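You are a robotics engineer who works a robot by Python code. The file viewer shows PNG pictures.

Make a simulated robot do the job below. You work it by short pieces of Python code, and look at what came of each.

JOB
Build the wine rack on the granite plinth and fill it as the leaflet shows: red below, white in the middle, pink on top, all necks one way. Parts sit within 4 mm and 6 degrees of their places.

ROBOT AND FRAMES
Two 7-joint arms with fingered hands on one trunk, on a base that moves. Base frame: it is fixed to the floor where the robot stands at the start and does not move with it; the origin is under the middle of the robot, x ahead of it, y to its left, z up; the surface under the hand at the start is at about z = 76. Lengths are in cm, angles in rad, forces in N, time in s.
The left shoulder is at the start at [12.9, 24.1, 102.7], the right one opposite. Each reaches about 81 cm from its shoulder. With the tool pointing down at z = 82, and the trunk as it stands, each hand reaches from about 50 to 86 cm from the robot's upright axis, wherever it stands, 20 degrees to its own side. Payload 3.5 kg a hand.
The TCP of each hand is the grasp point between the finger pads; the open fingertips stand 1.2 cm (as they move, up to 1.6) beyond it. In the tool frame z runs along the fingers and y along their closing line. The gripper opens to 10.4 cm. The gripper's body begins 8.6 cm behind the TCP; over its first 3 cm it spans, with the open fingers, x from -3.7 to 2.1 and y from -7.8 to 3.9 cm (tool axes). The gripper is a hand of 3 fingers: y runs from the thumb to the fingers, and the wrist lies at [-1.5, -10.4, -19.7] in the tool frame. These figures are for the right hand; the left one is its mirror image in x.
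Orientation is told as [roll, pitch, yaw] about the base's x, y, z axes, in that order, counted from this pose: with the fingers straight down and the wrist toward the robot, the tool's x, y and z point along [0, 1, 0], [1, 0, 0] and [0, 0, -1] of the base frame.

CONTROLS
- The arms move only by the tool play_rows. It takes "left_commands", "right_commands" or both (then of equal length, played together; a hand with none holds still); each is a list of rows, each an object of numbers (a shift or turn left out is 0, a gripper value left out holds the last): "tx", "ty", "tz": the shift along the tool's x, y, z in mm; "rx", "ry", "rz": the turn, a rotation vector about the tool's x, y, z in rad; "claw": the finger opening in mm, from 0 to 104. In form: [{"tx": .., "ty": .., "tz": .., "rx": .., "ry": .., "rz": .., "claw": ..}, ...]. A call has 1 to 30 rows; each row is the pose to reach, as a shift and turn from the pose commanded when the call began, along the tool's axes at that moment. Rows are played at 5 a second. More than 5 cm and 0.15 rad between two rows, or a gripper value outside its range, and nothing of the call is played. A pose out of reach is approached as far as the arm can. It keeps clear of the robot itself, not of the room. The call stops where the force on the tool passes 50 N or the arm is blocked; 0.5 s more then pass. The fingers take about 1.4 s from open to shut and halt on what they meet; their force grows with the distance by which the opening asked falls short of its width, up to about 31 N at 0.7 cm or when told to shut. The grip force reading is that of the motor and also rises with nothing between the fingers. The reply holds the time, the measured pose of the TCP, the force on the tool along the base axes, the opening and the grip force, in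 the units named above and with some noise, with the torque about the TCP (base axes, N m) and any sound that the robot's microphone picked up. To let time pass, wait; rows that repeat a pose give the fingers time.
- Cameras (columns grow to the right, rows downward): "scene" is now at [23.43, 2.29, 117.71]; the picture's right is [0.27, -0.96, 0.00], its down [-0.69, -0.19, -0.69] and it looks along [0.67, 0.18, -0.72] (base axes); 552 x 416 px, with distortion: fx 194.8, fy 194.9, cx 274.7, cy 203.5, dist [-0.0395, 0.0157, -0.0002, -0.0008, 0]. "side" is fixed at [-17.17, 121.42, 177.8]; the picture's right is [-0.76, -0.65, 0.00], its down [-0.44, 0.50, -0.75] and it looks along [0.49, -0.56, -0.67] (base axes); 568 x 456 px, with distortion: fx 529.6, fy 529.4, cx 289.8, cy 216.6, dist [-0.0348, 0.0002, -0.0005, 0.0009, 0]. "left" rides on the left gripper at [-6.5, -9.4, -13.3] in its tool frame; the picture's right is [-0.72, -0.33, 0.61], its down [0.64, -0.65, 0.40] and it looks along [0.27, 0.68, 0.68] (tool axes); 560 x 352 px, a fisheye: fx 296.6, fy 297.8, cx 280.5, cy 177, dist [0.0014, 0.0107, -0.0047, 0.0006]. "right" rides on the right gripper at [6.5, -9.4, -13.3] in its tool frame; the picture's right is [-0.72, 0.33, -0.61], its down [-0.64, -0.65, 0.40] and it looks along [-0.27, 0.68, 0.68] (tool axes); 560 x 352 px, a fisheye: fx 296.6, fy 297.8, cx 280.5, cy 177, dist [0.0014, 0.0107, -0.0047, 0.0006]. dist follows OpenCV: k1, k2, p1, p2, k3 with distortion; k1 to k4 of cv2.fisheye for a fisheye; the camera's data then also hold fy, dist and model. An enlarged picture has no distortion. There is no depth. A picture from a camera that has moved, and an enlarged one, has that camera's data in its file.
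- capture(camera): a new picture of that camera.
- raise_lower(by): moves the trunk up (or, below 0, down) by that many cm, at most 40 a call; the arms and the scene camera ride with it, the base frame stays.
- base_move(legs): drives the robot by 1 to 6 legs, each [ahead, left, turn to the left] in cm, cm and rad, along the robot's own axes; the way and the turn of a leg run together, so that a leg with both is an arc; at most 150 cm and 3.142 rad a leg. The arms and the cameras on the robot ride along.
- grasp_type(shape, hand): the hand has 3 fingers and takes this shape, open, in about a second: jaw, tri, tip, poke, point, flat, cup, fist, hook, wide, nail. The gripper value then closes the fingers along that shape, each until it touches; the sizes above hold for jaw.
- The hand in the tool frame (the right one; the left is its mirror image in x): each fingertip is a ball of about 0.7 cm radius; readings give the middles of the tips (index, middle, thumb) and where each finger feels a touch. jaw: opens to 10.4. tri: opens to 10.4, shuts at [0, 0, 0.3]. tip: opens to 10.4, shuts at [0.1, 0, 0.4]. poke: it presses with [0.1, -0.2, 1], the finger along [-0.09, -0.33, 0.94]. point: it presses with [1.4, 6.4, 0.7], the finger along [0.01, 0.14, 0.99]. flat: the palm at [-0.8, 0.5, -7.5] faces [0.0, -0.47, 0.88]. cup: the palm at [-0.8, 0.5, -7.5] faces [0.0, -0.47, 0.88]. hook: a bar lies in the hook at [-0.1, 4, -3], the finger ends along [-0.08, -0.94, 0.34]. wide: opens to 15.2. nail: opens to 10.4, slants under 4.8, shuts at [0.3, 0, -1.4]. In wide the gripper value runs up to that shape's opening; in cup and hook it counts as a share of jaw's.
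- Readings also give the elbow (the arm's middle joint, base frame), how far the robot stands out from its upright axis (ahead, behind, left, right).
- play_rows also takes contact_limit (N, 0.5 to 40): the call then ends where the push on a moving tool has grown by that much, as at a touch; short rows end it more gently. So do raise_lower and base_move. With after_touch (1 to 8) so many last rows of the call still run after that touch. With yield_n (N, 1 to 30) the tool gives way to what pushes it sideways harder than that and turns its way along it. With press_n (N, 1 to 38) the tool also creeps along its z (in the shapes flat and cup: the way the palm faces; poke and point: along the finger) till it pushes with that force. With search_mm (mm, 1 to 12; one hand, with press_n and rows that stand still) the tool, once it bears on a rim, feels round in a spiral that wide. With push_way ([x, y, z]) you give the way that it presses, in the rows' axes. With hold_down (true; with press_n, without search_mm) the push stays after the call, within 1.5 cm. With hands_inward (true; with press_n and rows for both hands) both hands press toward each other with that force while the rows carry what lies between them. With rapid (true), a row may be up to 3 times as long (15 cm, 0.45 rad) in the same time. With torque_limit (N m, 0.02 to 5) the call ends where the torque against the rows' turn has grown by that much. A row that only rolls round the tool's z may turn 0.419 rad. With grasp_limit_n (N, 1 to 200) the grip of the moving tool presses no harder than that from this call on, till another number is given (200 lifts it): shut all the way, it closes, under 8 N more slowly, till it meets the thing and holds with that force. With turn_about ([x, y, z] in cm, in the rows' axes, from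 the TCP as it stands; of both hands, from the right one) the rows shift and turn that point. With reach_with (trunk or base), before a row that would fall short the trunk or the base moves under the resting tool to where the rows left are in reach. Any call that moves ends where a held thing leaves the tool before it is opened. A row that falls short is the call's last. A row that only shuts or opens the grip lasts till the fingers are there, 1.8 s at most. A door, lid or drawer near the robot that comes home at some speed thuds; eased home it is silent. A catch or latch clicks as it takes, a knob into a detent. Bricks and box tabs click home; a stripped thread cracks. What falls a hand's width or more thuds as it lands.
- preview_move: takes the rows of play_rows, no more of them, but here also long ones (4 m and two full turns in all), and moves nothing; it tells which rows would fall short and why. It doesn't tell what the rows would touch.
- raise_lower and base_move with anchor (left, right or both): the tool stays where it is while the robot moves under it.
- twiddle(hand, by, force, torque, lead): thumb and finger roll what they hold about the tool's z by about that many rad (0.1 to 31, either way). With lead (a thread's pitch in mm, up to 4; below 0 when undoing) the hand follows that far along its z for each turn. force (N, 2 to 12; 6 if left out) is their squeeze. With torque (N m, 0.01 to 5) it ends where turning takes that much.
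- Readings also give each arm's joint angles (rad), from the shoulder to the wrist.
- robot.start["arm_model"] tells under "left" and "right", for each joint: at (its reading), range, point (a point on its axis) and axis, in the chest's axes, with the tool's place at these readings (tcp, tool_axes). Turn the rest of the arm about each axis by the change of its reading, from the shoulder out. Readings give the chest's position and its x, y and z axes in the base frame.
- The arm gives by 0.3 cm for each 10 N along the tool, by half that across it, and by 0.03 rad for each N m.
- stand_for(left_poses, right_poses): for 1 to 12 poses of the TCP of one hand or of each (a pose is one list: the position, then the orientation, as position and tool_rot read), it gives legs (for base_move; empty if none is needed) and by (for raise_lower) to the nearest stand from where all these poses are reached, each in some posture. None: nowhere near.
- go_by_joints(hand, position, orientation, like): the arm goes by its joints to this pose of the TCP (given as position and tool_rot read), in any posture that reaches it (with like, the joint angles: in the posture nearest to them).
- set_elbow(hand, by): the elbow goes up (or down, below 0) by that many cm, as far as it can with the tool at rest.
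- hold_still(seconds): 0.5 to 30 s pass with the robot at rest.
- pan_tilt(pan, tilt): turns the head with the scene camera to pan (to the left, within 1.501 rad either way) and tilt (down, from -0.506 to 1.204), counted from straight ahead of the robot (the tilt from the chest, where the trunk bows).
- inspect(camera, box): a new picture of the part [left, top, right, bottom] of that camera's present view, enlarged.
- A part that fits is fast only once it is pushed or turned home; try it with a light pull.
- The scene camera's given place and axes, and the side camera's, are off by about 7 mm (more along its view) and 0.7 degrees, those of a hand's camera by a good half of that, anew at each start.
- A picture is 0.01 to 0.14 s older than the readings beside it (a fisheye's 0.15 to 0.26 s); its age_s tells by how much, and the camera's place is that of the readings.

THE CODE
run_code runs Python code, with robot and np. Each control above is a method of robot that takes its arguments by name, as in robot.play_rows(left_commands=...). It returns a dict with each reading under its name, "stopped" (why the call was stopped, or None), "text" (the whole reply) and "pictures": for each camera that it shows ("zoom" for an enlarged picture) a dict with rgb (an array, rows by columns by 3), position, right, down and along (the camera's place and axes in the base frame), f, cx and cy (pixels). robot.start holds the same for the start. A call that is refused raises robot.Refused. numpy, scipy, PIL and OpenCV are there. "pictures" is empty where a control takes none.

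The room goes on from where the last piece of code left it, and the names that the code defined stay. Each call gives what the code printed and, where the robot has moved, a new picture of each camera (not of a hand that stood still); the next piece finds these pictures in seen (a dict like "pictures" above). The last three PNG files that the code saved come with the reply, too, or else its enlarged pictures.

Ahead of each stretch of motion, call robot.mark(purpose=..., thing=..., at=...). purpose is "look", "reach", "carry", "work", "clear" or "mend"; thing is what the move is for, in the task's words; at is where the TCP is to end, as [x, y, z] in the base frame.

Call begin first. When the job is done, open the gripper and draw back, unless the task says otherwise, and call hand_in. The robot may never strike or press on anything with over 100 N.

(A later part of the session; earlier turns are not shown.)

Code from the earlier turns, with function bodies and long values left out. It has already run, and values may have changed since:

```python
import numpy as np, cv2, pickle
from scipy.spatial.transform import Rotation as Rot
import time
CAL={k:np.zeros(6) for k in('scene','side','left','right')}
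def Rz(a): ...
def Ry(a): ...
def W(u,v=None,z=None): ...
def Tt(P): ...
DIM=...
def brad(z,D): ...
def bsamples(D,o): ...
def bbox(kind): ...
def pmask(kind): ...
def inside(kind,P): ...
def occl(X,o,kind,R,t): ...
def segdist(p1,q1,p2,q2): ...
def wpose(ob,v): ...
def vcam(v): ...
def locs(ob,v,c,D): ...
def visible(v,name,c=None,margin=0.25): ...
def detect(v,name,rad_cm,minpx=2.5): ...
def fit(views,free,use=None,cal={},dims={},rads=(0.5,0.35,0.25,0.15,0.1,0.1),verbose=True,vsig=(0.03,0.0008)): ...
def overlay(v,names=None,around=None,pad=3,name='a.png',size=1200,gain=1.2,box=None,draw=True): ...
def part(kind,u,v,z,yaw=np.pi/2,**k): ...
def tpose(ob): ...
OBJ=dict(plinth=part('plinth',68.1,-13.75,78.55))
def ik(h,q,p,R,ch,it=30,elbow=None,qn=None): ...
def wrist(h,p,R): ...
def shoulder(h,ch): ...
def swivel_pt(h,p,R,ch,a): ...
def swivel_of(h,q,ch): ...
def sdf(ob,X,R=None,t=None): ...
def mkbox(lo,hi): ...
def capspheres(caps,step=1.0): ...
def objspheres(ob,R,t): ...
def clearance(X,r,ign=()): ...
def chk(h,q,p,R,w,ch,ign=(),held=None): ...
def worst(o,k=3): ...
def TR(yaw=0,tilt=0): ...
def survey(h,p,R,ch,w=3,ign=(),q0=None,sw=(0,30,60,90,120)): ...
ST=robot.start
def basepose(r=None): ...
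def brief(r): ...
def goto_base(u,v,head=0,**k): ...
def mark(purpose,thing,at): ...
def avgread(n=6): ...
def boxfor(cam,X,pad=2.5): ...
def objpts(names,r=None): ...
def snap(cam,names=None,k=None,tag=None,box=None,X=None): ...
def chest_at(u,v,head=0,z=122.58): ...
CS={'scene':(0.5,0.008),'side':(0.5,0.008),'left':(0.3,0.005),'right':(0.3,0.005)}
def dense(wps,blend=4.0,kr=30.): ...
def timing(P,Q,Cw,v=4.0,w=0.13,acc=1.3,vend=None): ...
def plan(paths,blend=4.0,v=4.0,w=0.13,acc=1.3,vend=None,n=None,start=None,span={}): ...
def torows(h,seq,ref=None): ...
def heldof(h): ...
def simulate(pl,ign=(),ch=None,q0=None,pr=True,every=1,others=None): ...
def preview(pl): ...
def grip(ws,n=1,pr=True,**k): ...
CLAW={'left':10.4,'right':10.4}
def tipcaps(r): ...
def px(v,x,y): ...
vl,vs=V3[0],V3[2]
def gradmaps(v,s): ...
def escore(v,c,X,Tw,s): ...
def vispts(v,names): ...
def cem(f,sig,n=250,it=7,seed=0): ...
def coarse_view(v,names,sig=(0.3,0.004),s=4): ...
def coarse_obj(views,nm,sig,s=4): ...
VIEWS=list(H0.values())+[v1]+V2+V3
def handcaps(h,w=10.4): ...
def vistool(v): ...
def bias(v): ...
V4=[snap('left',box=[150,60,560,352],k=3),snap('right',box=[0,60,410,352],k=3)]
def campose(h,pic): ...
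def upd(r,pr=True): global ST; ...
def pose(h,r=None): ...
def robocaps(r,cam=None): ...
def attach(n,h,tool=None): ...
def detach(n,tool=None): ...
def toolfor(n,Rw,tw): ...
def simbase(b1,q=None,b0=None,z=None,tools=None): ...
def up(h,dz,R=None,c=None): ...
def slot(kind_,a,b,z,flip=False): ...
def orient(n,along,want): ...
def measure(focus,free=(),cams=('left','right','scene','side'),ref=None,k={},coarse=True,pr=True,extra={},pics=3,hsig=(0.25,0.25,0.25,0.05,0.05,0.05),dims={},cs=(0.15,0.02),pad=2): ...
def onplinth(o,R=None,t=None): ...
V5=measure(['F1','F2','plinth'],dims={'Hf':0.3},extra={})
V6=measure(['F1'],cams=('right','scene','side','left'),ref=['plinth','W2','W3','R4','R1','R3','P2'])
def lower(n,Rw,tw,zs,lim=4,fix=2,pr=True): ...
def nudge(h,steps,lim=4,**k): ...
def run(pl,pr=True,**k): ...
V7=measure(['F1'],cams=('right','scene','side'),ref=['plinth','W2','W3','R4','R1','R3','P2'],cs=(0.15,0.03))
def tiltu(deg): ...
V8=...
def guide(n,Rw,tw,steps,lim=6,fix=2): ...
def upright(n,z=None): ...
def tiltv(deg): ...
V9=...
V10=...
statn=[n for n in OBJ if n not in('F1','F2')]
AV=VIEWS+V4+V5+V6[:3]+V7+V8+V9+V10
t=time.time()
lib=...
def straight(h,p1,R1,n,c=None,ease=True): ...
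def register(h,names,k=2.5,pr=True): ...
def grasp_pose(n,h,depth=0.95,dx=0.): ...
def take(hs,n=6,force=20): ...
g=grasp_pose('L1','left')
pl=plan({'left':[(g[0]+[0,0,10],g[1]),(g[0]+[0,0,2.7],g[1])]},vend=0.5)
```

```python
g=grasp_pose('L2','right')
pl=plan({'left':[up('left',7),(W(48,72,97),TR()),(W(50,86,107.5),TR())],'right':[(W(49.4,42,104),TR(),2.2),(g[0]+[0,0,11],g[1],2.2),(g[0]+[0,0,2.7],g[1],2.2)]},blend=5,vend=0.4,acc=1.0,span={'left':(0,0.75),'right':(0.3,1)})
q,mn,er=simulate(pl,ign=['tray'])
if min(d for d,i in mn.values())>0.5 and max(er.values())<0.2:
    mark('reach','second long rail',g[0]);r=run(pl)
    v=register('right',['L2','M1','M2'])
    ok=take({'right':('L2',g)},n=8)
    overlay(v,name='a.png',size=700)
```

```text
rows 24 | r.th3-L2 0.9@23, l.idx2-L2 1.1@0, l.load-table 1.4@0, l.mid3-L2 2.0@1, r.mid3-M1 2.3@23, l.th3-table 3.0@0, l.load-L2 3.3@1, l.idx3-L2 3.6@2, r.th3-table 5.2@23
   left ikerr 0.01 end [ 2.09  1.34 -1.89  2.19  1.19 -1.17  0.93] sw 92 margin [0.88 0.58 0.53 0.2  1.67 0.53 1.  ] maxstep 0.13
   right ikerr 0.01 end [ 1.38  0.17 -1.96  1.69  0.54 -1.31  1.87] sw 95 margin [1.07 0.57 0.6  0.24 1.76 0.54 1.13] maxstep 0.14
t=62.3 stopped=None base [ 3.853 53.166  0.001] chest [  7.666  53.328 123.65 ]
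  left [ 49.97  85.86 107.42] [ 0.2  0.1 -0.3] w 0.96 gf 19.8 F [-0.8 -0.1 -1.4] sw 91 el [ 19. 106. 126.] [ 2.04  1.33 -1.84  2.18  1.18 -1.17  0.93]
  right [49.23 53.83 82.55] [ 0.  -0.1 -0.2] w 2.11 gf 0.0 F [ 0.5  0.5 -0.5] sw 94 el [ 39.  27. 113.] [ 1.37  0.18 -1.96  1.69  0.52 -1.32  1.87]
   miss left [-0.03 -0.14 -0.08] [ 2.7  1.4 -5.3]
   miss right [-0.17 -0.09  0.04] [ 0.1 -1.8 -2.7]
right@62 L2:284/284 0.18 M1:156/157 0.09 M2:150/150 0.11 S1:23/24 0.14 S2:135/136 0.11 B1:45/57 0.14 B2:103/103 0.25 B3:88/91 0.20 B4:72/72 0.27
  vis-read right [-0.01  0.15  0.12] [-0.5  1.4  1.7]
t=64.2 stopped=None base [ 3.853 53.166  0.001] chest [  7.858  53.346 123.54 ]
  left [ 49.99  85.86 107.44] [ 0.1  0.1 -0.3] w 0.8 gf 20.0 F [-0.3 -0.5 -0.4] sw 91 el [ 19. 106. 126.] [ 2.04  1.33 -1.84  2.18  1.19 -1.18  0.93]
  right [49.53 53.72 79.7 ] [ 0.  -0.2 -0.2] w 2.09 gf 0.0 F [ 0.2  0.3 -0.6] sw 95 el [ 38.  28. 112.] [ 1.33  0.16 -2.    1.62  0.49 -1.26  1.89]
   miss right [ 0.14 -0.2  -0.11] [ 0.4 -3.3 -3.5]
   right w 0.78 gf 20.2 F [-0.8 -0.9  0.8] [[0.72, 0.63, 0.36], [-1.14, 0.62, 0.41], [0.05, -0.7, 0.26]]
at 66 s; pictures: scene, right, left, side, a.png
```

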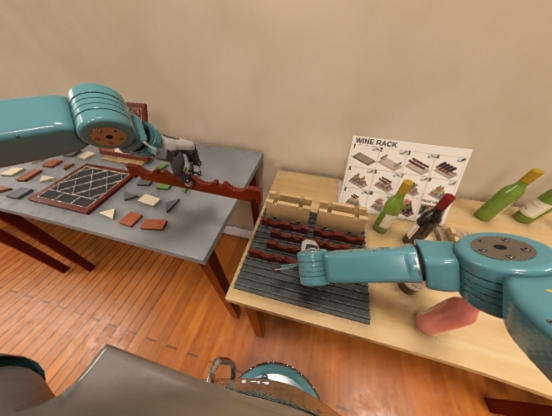

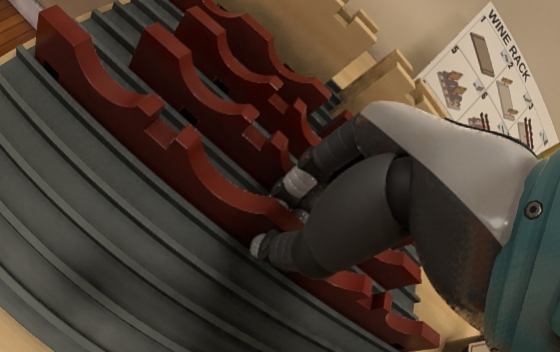

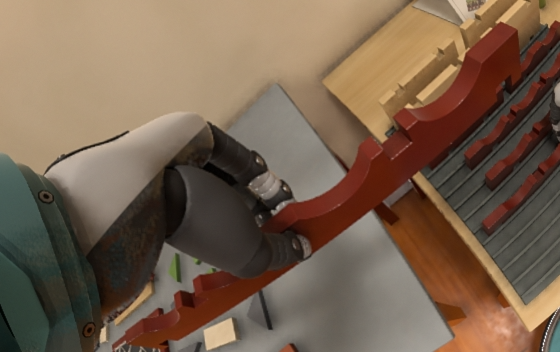

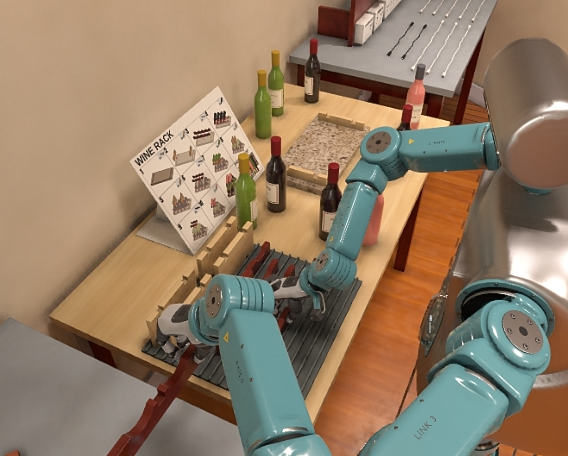

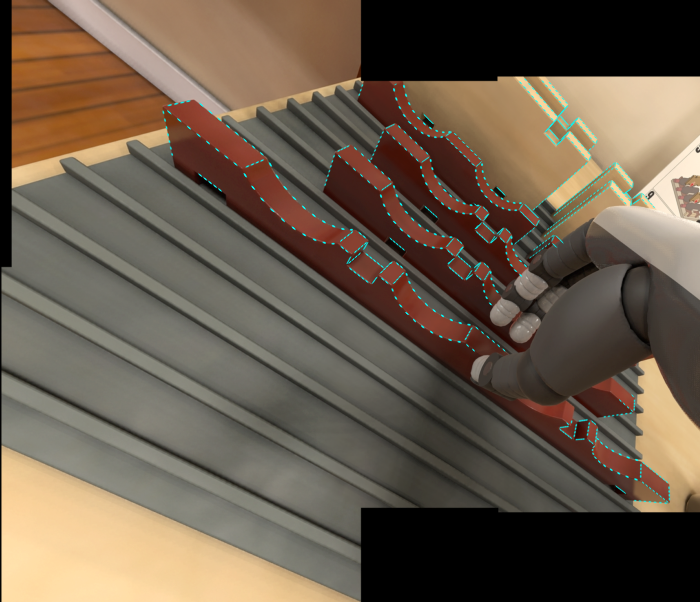

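```python
print(ST['left_fingertips'],ST.get('left_touch'))
Vx=measure(['L1','L2'],cams=('left','right','scene'),cs=(0.25,0.04),dims={'Hr':0.2,'ndr':0.1,'LL':0.1,'nwr':0.05},k={'left':2.5,'right':2.5})
print(DIM)
```

```text
[[-0.65, 1.12, 0.36], [1.16, 1.24, 0.28], [0.02, -1.22, 0.38]] [[-0.6, 0.68, 0.47], [1.27, 0.76, 0.32], [0.07, -0.66, 0.29]]
left@66 L1:378/379 0.14 L2:248/255 0.30 M1:149/154 0.18 M2:287/288 0.13 S1:129/135 0.18 S2:38/38 0.15 B1:110/111 0.32 B2:82/86 0.36 B3:154/158 0.23 B4:168/177 0.22 W1:13/15 0.68
right@66 L2:365/380 0.25 M1:153/155 0.06 M2:144/147 0.12 S1:24/26 0.15 S2:122/123 0.13 B1:83/89 0.20 B2:95/98 0.28 B3:91/95 0.17 B4:66/66 0.25
scene@66 L1:379/397 0.33 L2:150/152 0.31 M1:100/101 0.14 M2:167/167 0.14 S1:141/143 0.12 S2:176/177 0.10 B1:201/205 0.24 B2:207/209 0.29 B3:183/183 0.36 B4:188/188 0.31 W1:8/8 1.22
  vis-read left [0.1  0.14 0.04] [ 0.4 -1.1 -0.3]
  vis-read right [-0.02  0.14  0.05] [-0.1  0.5  2. ]
  L1 u,v,z [-17.936 100.282  26.391] yaw -0.61 up-lean(u,v) [ 0.86 -1.23] deg sd [0.022 0.019 0.027 0.001 0.003 0.001]
  L2 u,v,z [-18.637  67.907  -1.455] yaw 0.21 up-lean(u,v) [-0.98 -0.01] deg sd [0.016 0.009 0.016 0.002 0.004 0.001]
  in-hand change L1 [ 0.03  0.01 -0.03] [0.78 0.8  0.1 ]
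  in-hand change L2 [-0.09  0.11  0.02] [-1.01  0.02 -0.11]
{'t': 1.377672779216825, 'Lf': 17.003065259775425, 'Hf': 4.165910355570527, 'Hr': 4.096582966940688, 'Hb': 9.757336709942066, 'a': 4.807346625219836, 'nw': 1.5126962687974956, 'nd': 1.2092292278818266, 'p': 8.511547383065432, 'nwr': 1.632184061603811, 'ndr': 1.194010768569451, 'LL': 37.982056974465, 'LM': 28.436133414219032, 'LS': 17.95366917318544, 'cw': 2.5735268913234037, 'cd': 1.4643289141394162, 'PL': 40.00127541534114, 'PW': 19.944144995807328, 'PH': 2.4, 'gl': 17.191447270599813, 'gw': 1.680189052958616, 'gd': 1.12, 'br': 2.8866675996001074, 'cr': 1.391397004207835, 'bh': 23.859236701512344, 'ch': 4.500076282656496}
at 66 s; pictures: a.png, b.png, c.png
```

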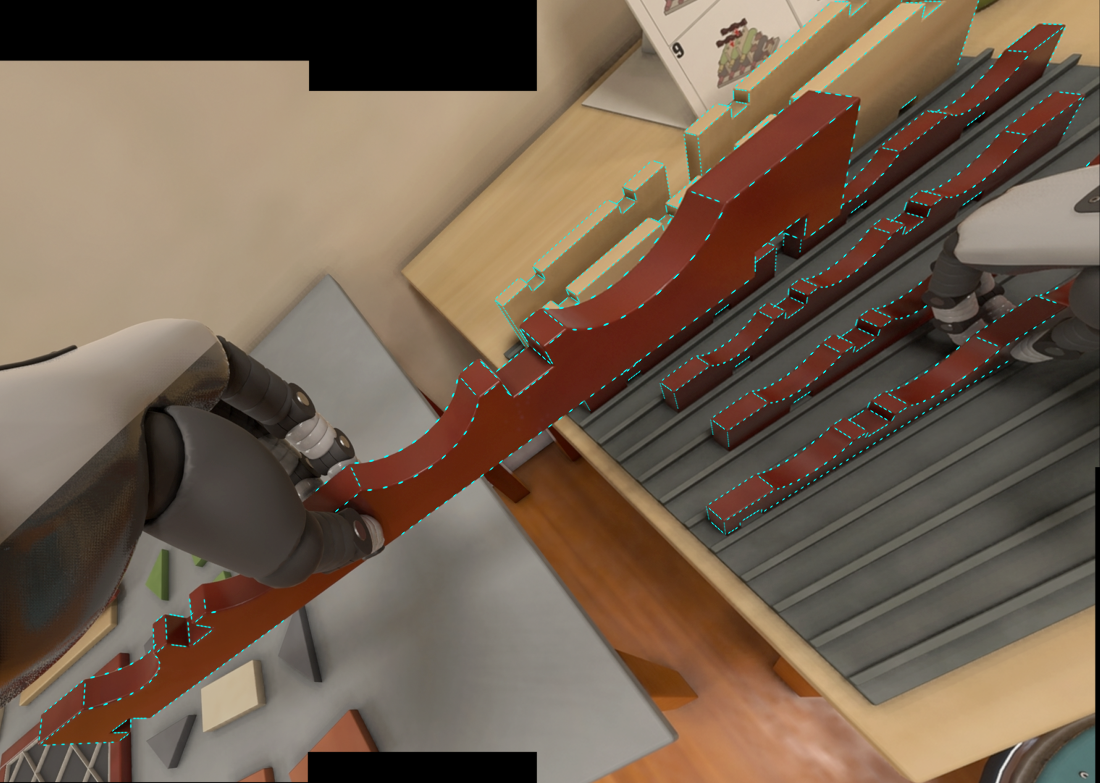

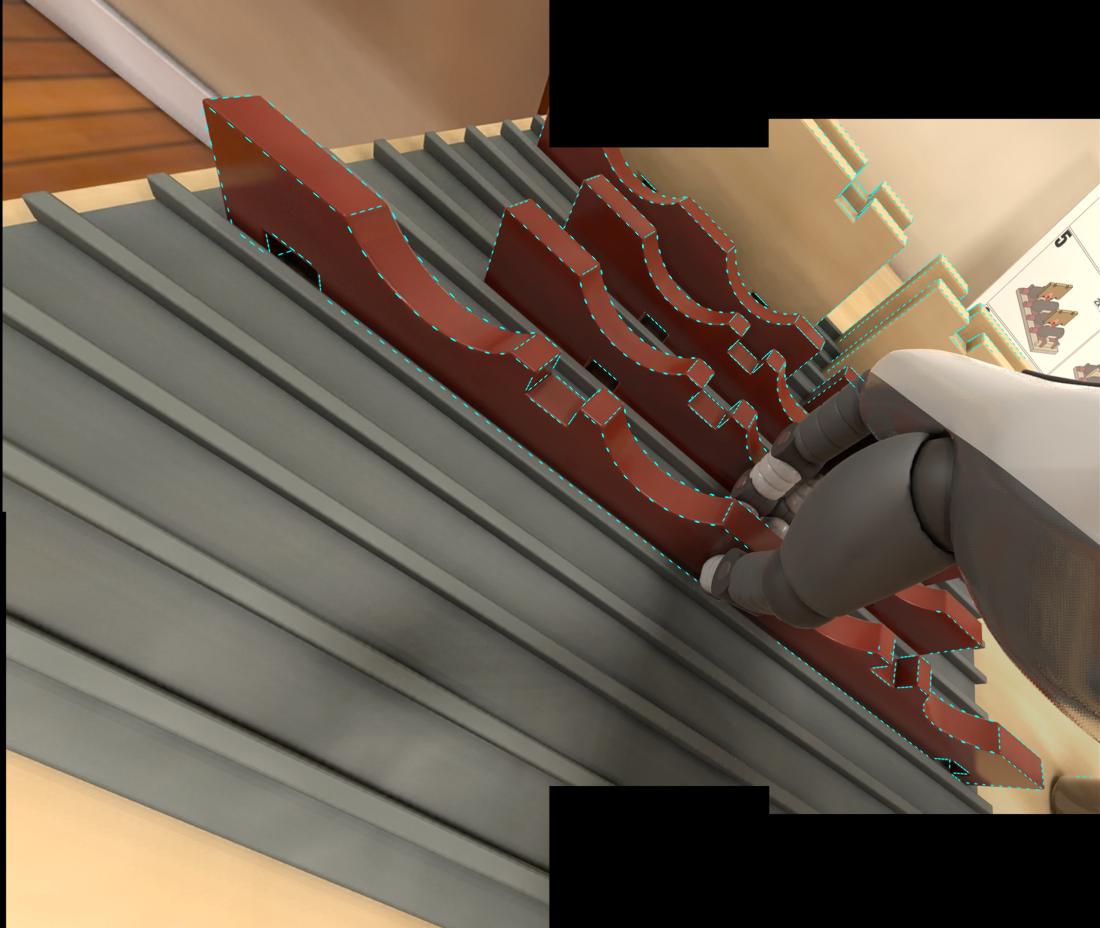

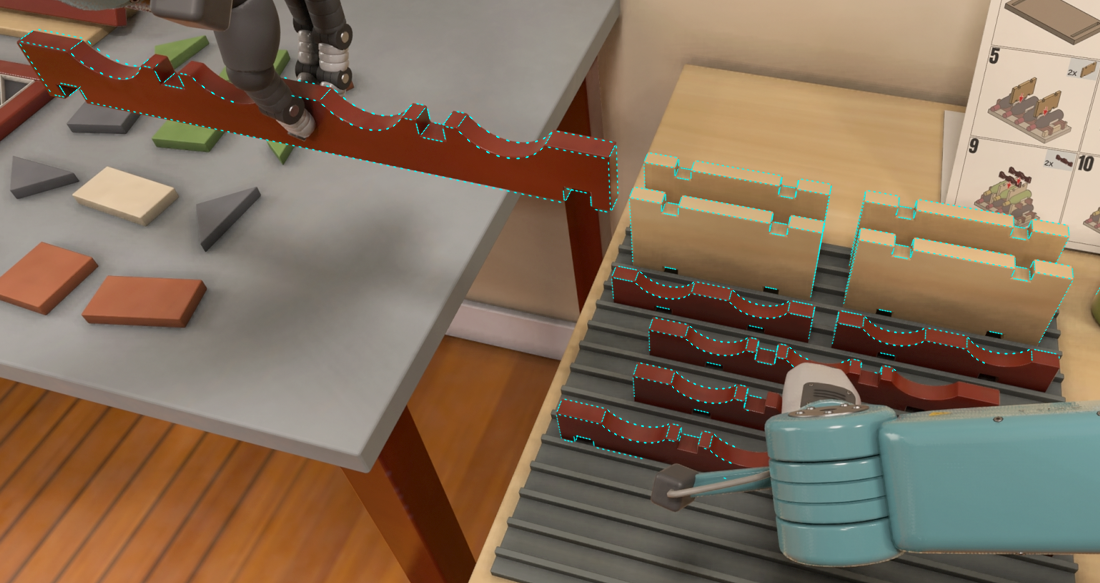

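```python
pl=plan({'right':[up('right',8),(W(54,51,99),TR()),(W(58,47,107.5),TR())]},blend=5,acc=1.0)
q,mn,er=simulate(pl,ign=['tray']);simbase([13.8,-14,0],q)
zF=-1.11;zL=zF+DIM['Hf']-DIM['nd']-DIM['ndr'];print('rail seat z',zL)
if min(d for d,i in mn.values())>0.5 and max(er.values())<0.2:
    mark('carry','far long rail',slot(0,0,DIM['a'],zL+3.1));r=run(pl);r=goto_base(13.8,-14)
    Vx=measure(['L2','F1','F2'],cams=('right','scene','left'),cs=(0.15,0.025),k={'left':2.5,'right':2.5},pics=2)
```

```text
rows 12 | r.load-table 1.3@0, r.mid2-M1 1.4@0, r.th3-table 2.9@0, r.load-M1 3.2@0, r.mid3-M1 3.5@2, l-r 3.8@7, r.mid1-M2 5.4@0, r.mid2-M2 6.0@1, r.load-M2 7.9@1
   right ikerr 0.01 end [ 1.84  0.44 -1.65  1.77  1.08 -1.39  1.4 ] sw 96 margin [1.12 0.56 0.58 0.66 1.78 0.6  1.12] maxstep 0.08
drive: l.load-R2 5.2, r.load-R1 5.6, r.load-R2 6.9, l.th3-R2 8.2
rail seat z 0.6526703591192491
t=68.3 stopped=None base [ 3.853 53.166  0.001] chest [  7.536  53.491 123.95 ]
  left [ 49.98  85.85 107.42] [ 0.2  0.1 -0.3] w 0.8 gf 20.1 F [-0.5  0.9 -1. ] sw 92 el [ 19. 106. 127.] [ 2.03  1.33 -1.85  2.18  1.18 -1.16  0.93]
  right [ 58.13  46.82 107.52] [ 0.  -0.1 -0.1] w 0.78 gf 19.6 F [-0.2 -0.4 -1.4] sw 95 el [ 38.  19. 128.] [ 1.82  0.44 -1.64  1.77  1.06 -1.4   1.39]
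   miss right [ 0.13 -0.18  0.02] [ 0.6 -1.9 -2. ]
t=72.5 stopped=None base [ 14.084 -13.55   -0.006] chest [ 17.287 -13.774 124.13 ]
  left [ 60.27  18.18 107.35] [ 0.1  0.1 -1.2] w 0.81 gf 19.6 F [-0.4 -0.9 -0.7] sw 92 el [ 29.  39. 127.] [ 2.03  1.33 -1.85  2.18  1.18 -1.16  0.93]
  right [ 67.51 -21.02 107.55] [ 0.1 -0.1 -1. ] w 0.7 gf 20.4 F [-0.4  0.3 -0.7] sw 95 el [ 47. -48. 128.] [ 1.82  0.44 -1.64  1.77  1.06 -1.4   1.39]
right@72 plinth:305/312 0.29 F1:122/128 0.37 F2:154/155 0.29 L2:379/382 0.14 W2:115/116 0.19 W3:32/33 0.78 R1:31/33 0.25
scene@72 plinth:329/335 0.28 F1:150/150 0.31 F2:145/150 0.41 L2:441/445 0.13 W2:55/56 0.24 W3:23/28 0.80 R3:4/4 0.14 R4:112/120 0.21
left@72 plinth:160/169 0.18 F1:63/66 0.29 F2:99/103 0.46 L2:70/70 0.16 W2:121/122 0.37 W3:18/20 1.27
  vis-read left [-0.07  0.08  0.07] [ 0.1 -2.2  2.7]
  vis-read right [ 0.11  0.04 -0.  ] [-0.1  0.9  3.6]
  L2 u,v,z [-0.577 -7.008 26.473] yaw -1.82 up-lean(u,v) [ 1.35 -0.09] deg sd [0.019 0.012 0.015 0.001 0.003 0.001]
  in-hand change L2 [-0.07 -0.12  0.02] [ 2.36 -0.01  1.35]
at 72 s; pictures: scene, right, left, side, a.png, b.png
```

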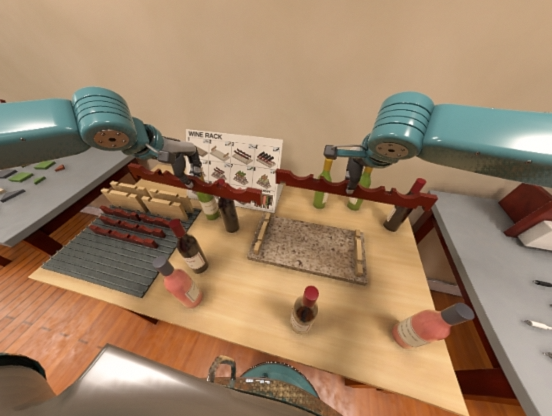

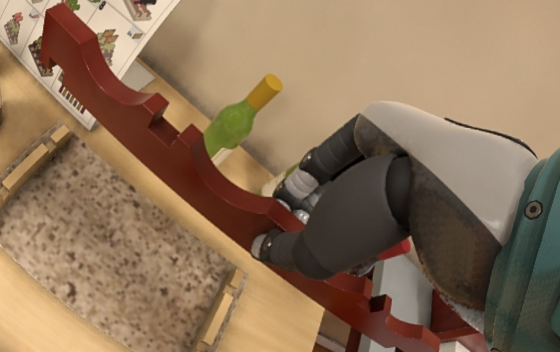

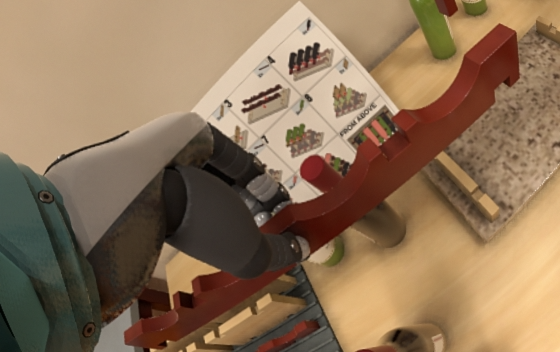

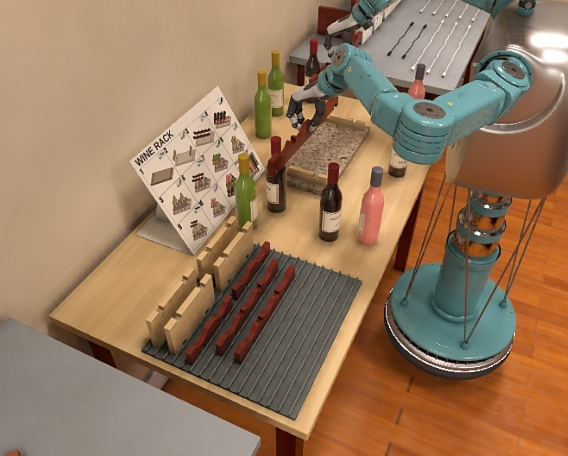

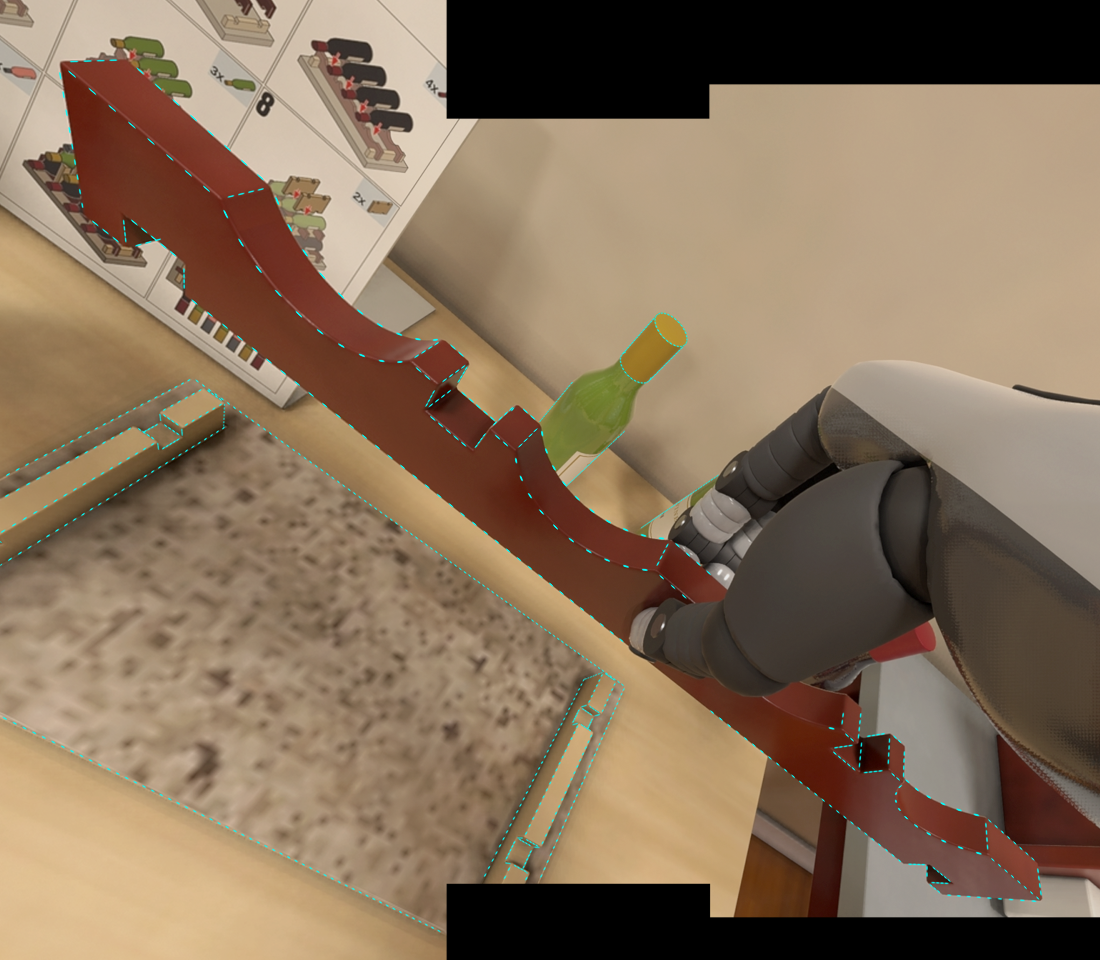

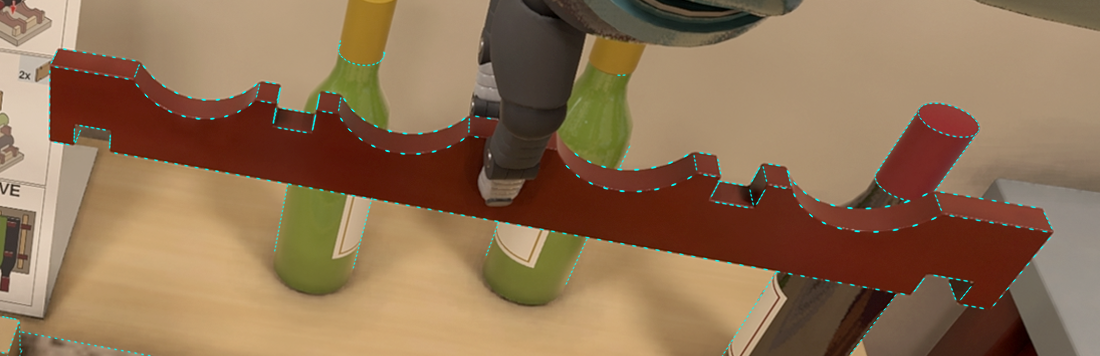

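```python
lib=r'''
def topnotches(o):
    k=o['kind'];H=bbox(k)[1][2];xs={'foot':DIM['a'],'board':DIM['a'],'long':DIM['p'],'mid':DIM['p']/2}[k];nd=DIM['nd'] if k in('foot','board') else DIM['ndr']
    return [o['t']+o['R']@np.array([s*xs,0,H-nd]) for s in(-1,1)]
def seat(n,sup,side,want):
    """seat of part n across two supports; side: +1 far / left, -1 near / right"""
    rail=OBJ[n]['kind']!='board';ax=0 if rail else 1
    C=[max(topnotches(OBJ[s]),key=lambda x:side*Tt(x)[ax]) for s in sup];d=C[1]-C[0];yaw=np.arctan2(d[1],d[0])
    R=min((Rz(yaw),Rz(yaw+np.pi)),key=lambda R:Rot.from_matrix(R@OBJ[n]['R'].T@want.T).magnitude())
    return R,(C[0]+C[1])/2-[0,0,DIM['ndr'] if rail else DIM['nd']]
def seaterr(n,Rw,tw):
    o=OBJ[n];R,t=(o['R'],o['t']) if not o.get('hand') else wpose(o,{'tool':{o['hand']:pose(o['hand'])}})
    x={'long':2*DIM['p'],'mid':DIM['p'],'short':DIM['p']/2,'board':DIM['a']}[o['kind']]
    E=sorted([(tuple(Tt(tw+Rw@[s*x,0,0]).round(0)),Tt(t+R@[s*x,0,0]-tw-Rw@[s*x,0,0]).round(2).tolist()) for s in(-1,1)])
    print('  error at the two notches (u,v,z):',[e[1] for e in E],'lean',np.degrees(Tt(R[:,2])[:2]).round(1))
'''
open('lib17.py','w').write(lib); exec(lib)
Rw,tw=seat('L2',['F1','F2'],1,TR());print(Tt(tw))
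g=toolfor('L2',Rw,tw+[0,0,2.95])
pl=plan({'right':[(g[0]+[0,0,10],g[1]),g]},blend=5,vend=0.3,acc=1.0)
q,mn,er=simulate(pl)
if min(d for d,i in mn.values())>0.4 and max(er.values())<0.2:
    mark('carry','far long rail',g[0]-[0,0,2.95]);r=run(pl)
    Vx=measure(['L2','F1','F2'],cams=('right','scene','left','side'),cs=(0.1,0.015),k={'left':3,'right':3},pics=3);seaterr('L2',Rw,tw)
```

```text
[ 72.854 -14.032  78.798]
rows 14 | r.load-F1 0.7@13, r.load-F2 0.7@13, r.load-plinth 3.6@13, l-r 4.6@7, r.th3-plinth 5.2@13, r.load-table 5.7@13, r.th3-table 7.3@13, r.load-R1 8.8@8, r.load-leaflet 10.0@13
   right ikerr 0.01 end [ 1.39  0.07 -1.84  1.12  0.71 -0.98  1.44] sw 95 margin [1.17 0.47 0.72 0.76 1.82 0.62 1.56] maxstep 0.09
t=75.6 stopped=None base [ 14.088 -13.572  -0.006] chest [ 17.284 -13.783 124.12 ]
  left [ 60.26  18.17 107.35] [ 0.1  0.1 -1.2] w 0.84 gf 20.2 F [-0.1  0.3 -1.3] sw 92 el [ 29.  39. 127.] [ 2.03  1.33 -1.85  2.18  1.18 -1.16  0.93]
  right [ 72.82 -14.14  84.55] [ 0.2 -1.4  0.9] w 0.7 gf 19.8 F [-0.4  0.  -1. ] sw 94 el [ 48. -38. 114.] [ 1.38  0.07 -1.82  1.12  0.69 -0.99  1.43]
   miss right [-0.04 -0.18 -0.14] [ 2.8  0.  -2.2]
right@76 plinth:53/53 0.07 F1:32/32 0.15 F2:45/45 0.22 L2:382/382 0.13 W2:76/79 0.13 R4:15/16 0.46
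scene@76 plinth:225/229 0.24 F1:96/102 0.27 F2:113/118 0.36 L2:160/162 0.20
left@76 plinth:126/139 0.31 F1:6/6 0.56 F2:90/103 0.38 L2:5/7 0.41 W2:138/138 0.38 W3:49/57 0.70
side@76 plinth:144/161 0.29 F1:86/91 0.28 F2:92/95 0.28 L2:76/76 0.19 W2:33/33 0.57 W3:17/17 0.82 R1:84/85 0.28 R2:73/73 0.26 P1:11/11 0.05
  vis-read left [0.02 0.04 0.08] [ 0.6 -1.1  1.7]
  vis-read right [-0.06  0.13  0.11] [-0.1  0.2  1.4]
  L2 u,v,z [ 4.637 -0.048  3.56 ] yaw 0.29 up-lean(u,v) [ 0.27 -0.27] deg sd [0.012 0.011 0.012 0.001 0.003 0.001]
  in-hand change L2 [-0.01  0.    0.03] [ 0.25  0.13 -0.33]
  error at the two notches (u,v,z): [[-0.02, -0.05, 2.82], [-0.19, -0.05, 2.98]] lean [ 0.3 -0.3]
at 76 s; pictures: scene, right, side, a.png, b.png, c.png
```

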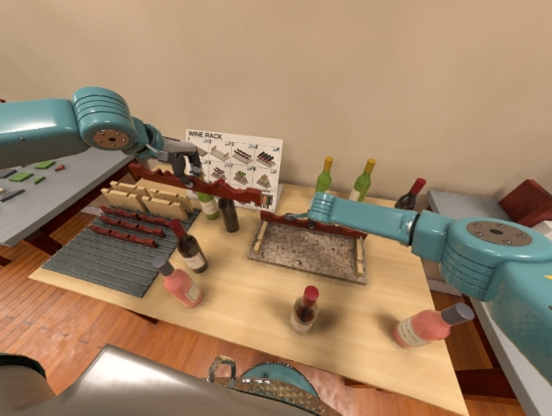

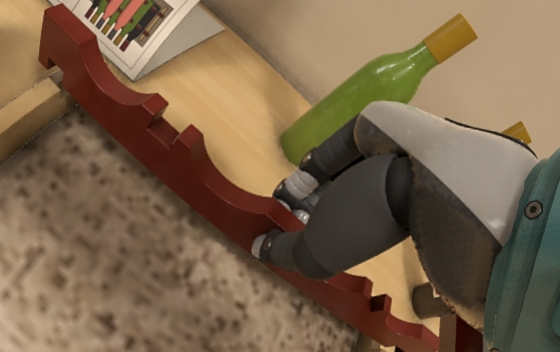

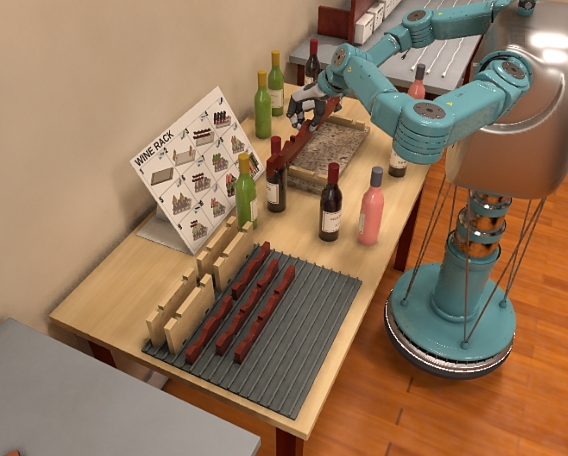

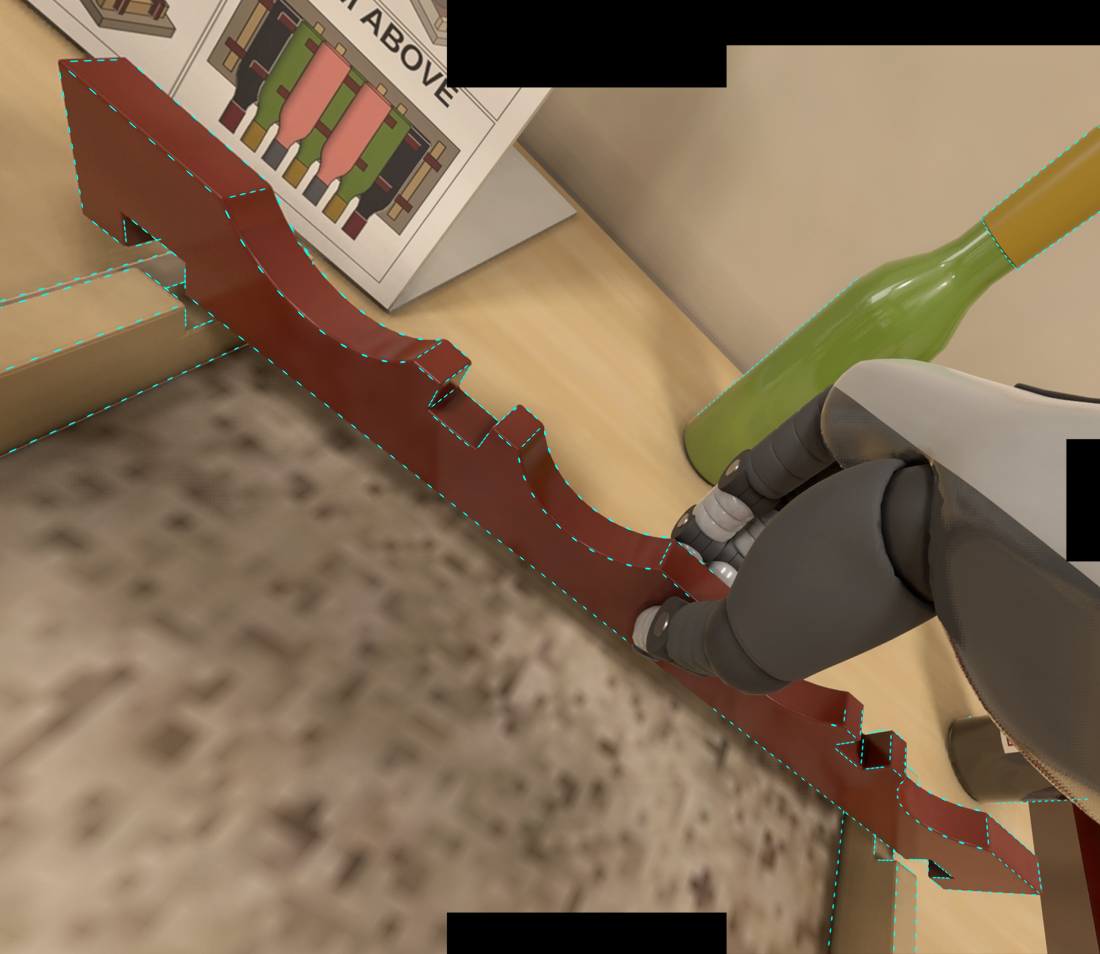

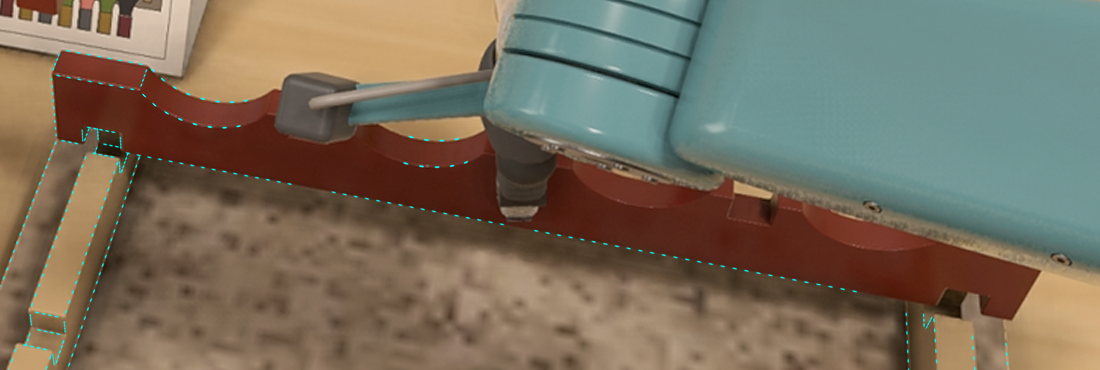

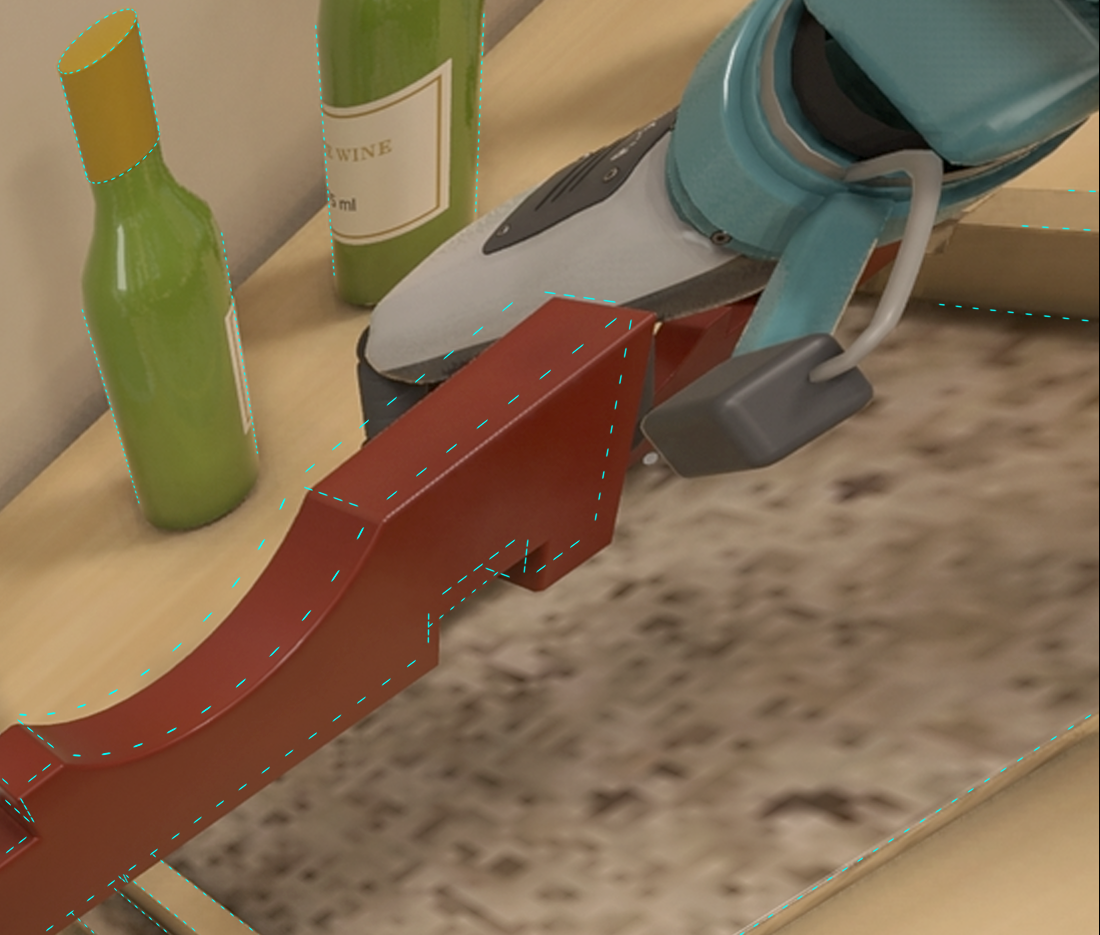

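```python
r=guide('L2',Rw,tw,[(0,0,2.75),(0,0,2.55),(0,0,2.3),(0,0,2.0),(0,0,1.75),(0,0,1.55),(0,0,1.45)],lim=3)
Vx=measure(['L2','F1','F2'],cams=('right','scene','side'),cs=(0.05,0.008),k={'left':3,'right':3},pics=2);seaterr('L2',Rw,tw)
```

```text
t=77.5 stopped= F [ 0.4  0.3 -1. ] M [-0.02  0.01 -0.03] | by readings u,v,z [ 4.786 -0.035  2.069] yaw 0.07 up-lean(u,v) [0.23 0.22] deg
right@78 plinth:68/68 0.09 F1:32/32 0.14 F2:46/46 0.22 L2:373/373 0.15 W2:65/67 0.15 R4:12/13 0.43
scene@78 plinth:227/230 0.26 F1:88/89 0.28 F2:111/112 0.41 L2:127/127 0.23
side@78 plinth:144/160 0.25 F1:71/73 0.36 F2:92/93 0.26 L2:75/78 0.13 W2:33/33 0.57 W3:14/14 0.89 R1:85/85 0.26 R2:73/73 0.20 P1:11/11 0.25
  vis-read right [0.02 0.06 0.11] [-0.7 -2.1  2.9]
  L2 u,v,z [4.799 0.013 2.193] yaw 0.27 up-lean(u,v) [0.28 0.23] deg sd [0.011 0.011 0.013 0.001 0.003 0.001]
  in-hand change L2 [-0.01 -0.01 -0.01] [ 0.17  0.04 -0.04]
  error at the two notches (u,v,z): [[0.14, 0.01, 1.6], [-0.02, 0.01, 1.47]] lean [0.3 0.2]
at 78 s; pictures: scene, right, side, a.png, b.png
```

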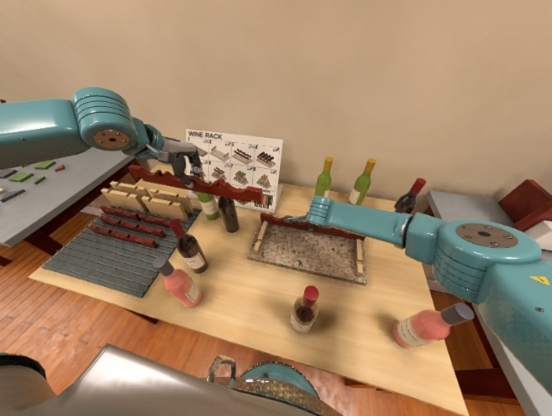

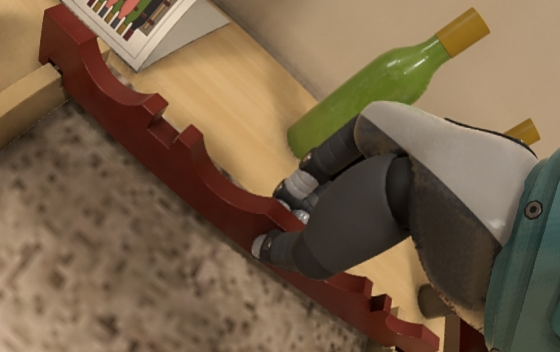

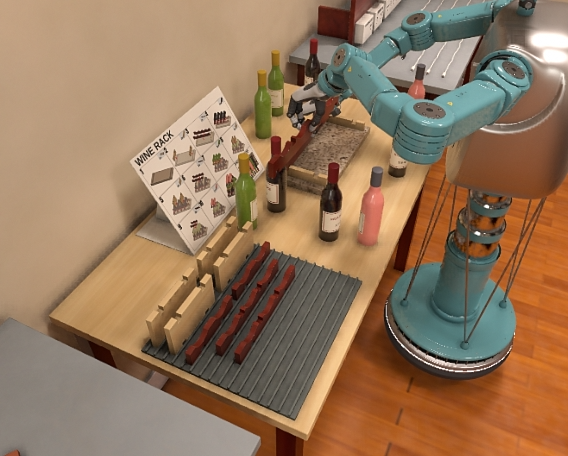

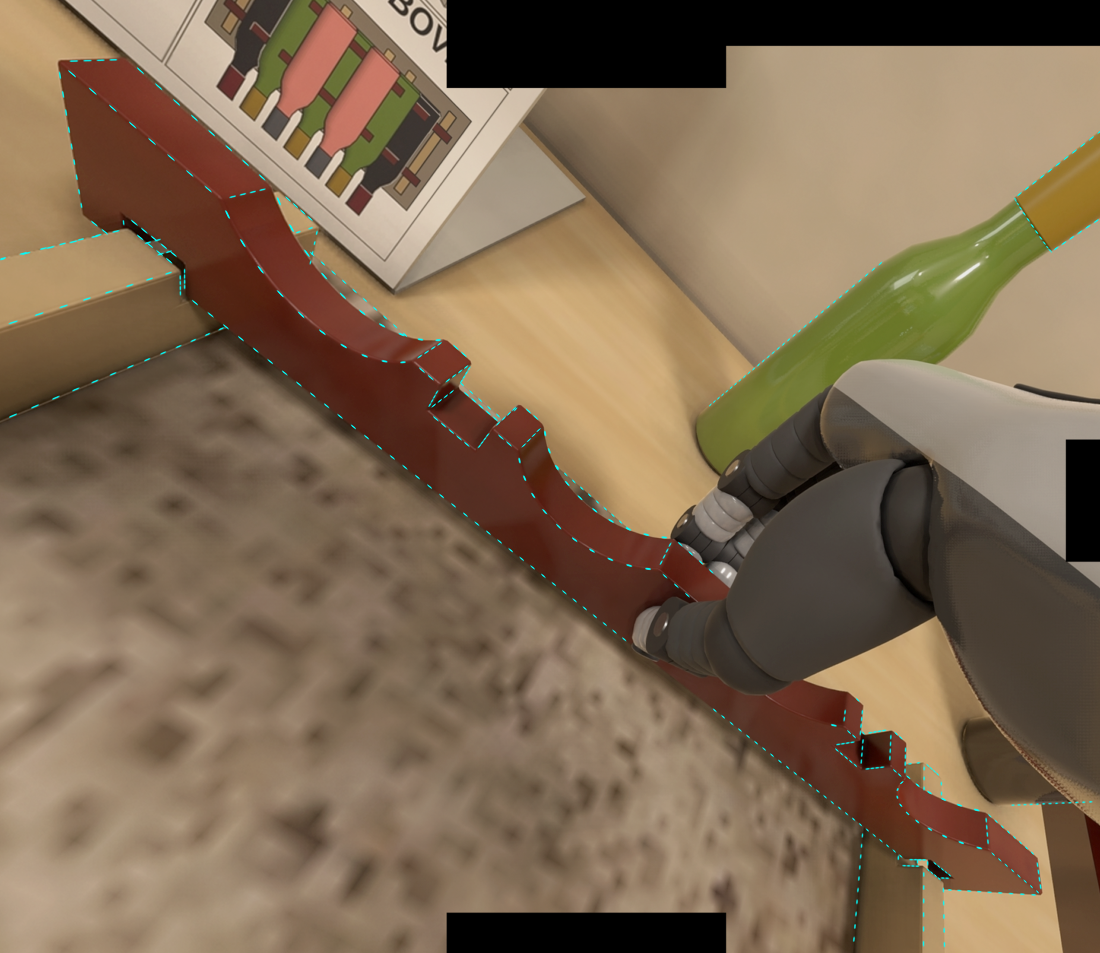

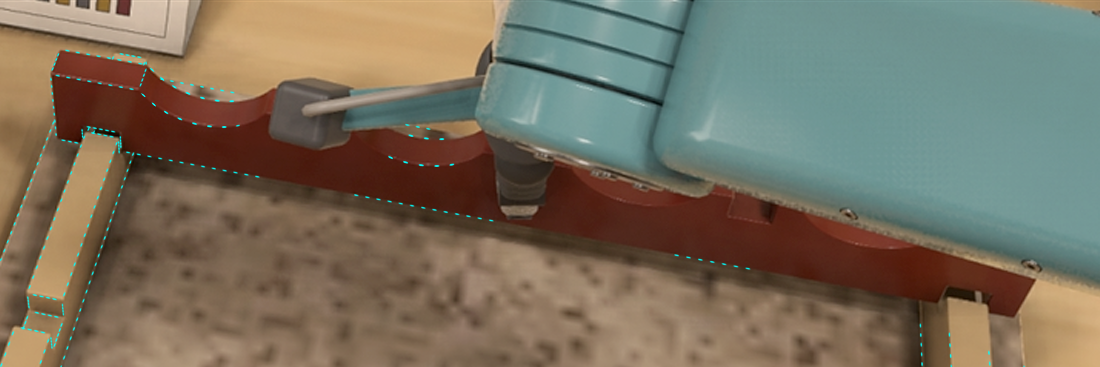

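```python
r=guide('L2',Rw,tw,[(0,0,1.48),(0,0,1.38),(0,0,1.25),(0,0,1.08),(0,0,0.85),(0,0,0.6),(0,0,0.35),(0,0,0.15),(0,0,0.0),(0,0,-0.08)],lim=4)
Vx=measure(['L2','F1','F2'],cams=('right','scene','side'),cs=(0.1,0.02),k={'left':3,'right':3},pics=2);seaterr('L2',Rw,tw)
```

```text
t=79.7 stopped= F [-1.1 -1.2  1.9] M [ 0.01 -0.03  0.  ] | by readings u,v,z [ 4.668 -0.141  0.815] yaw -0.35 up-lean(u,v) [-0.26  0.1 ] deg
right@80 plinth:75/75 0.10 F1:36/37 0.17 F2:49/49 0.20 L2:343/343 0.15 W2:60/63 0.12 R4:8/8 0.73
scene@80 plinth:221/224 0.24 F1:78/79 0.26 F2:117/118 0.43 L2:85/101 0.15
side@80 plinth:144/152 0.22 F1:67/71 0.44 F2:91/92 0.25 L2:116/132 0.18 W2:31/31 0.58 W3:10/10 0.78 R1:86/86 0.29 R2:73/73 0.19 P1:11/11 0.17
  vis-read right [ 0.09  0.11 -0.12] [0.6 0.7 2.8]
  L2 u,v,z [ 4.731 -0.037  0.717] yaw 0.06 up-lean(u,v) [0.13 0.01] deg sd [0.012 0.011 0.012 0.001 0.003 0.001]
  in-hand change L2 [-0.   -0.02 -0.03] [ 0.35  0.07 -0.25]
  error at the two notches (u,v,z): [[0.01, -0.04, 0.06], [-0.03, -0.04, 0.05]] lean [0.1 0. ]
at 80 s; pictures: scene, right, side, a.png, b.png
```

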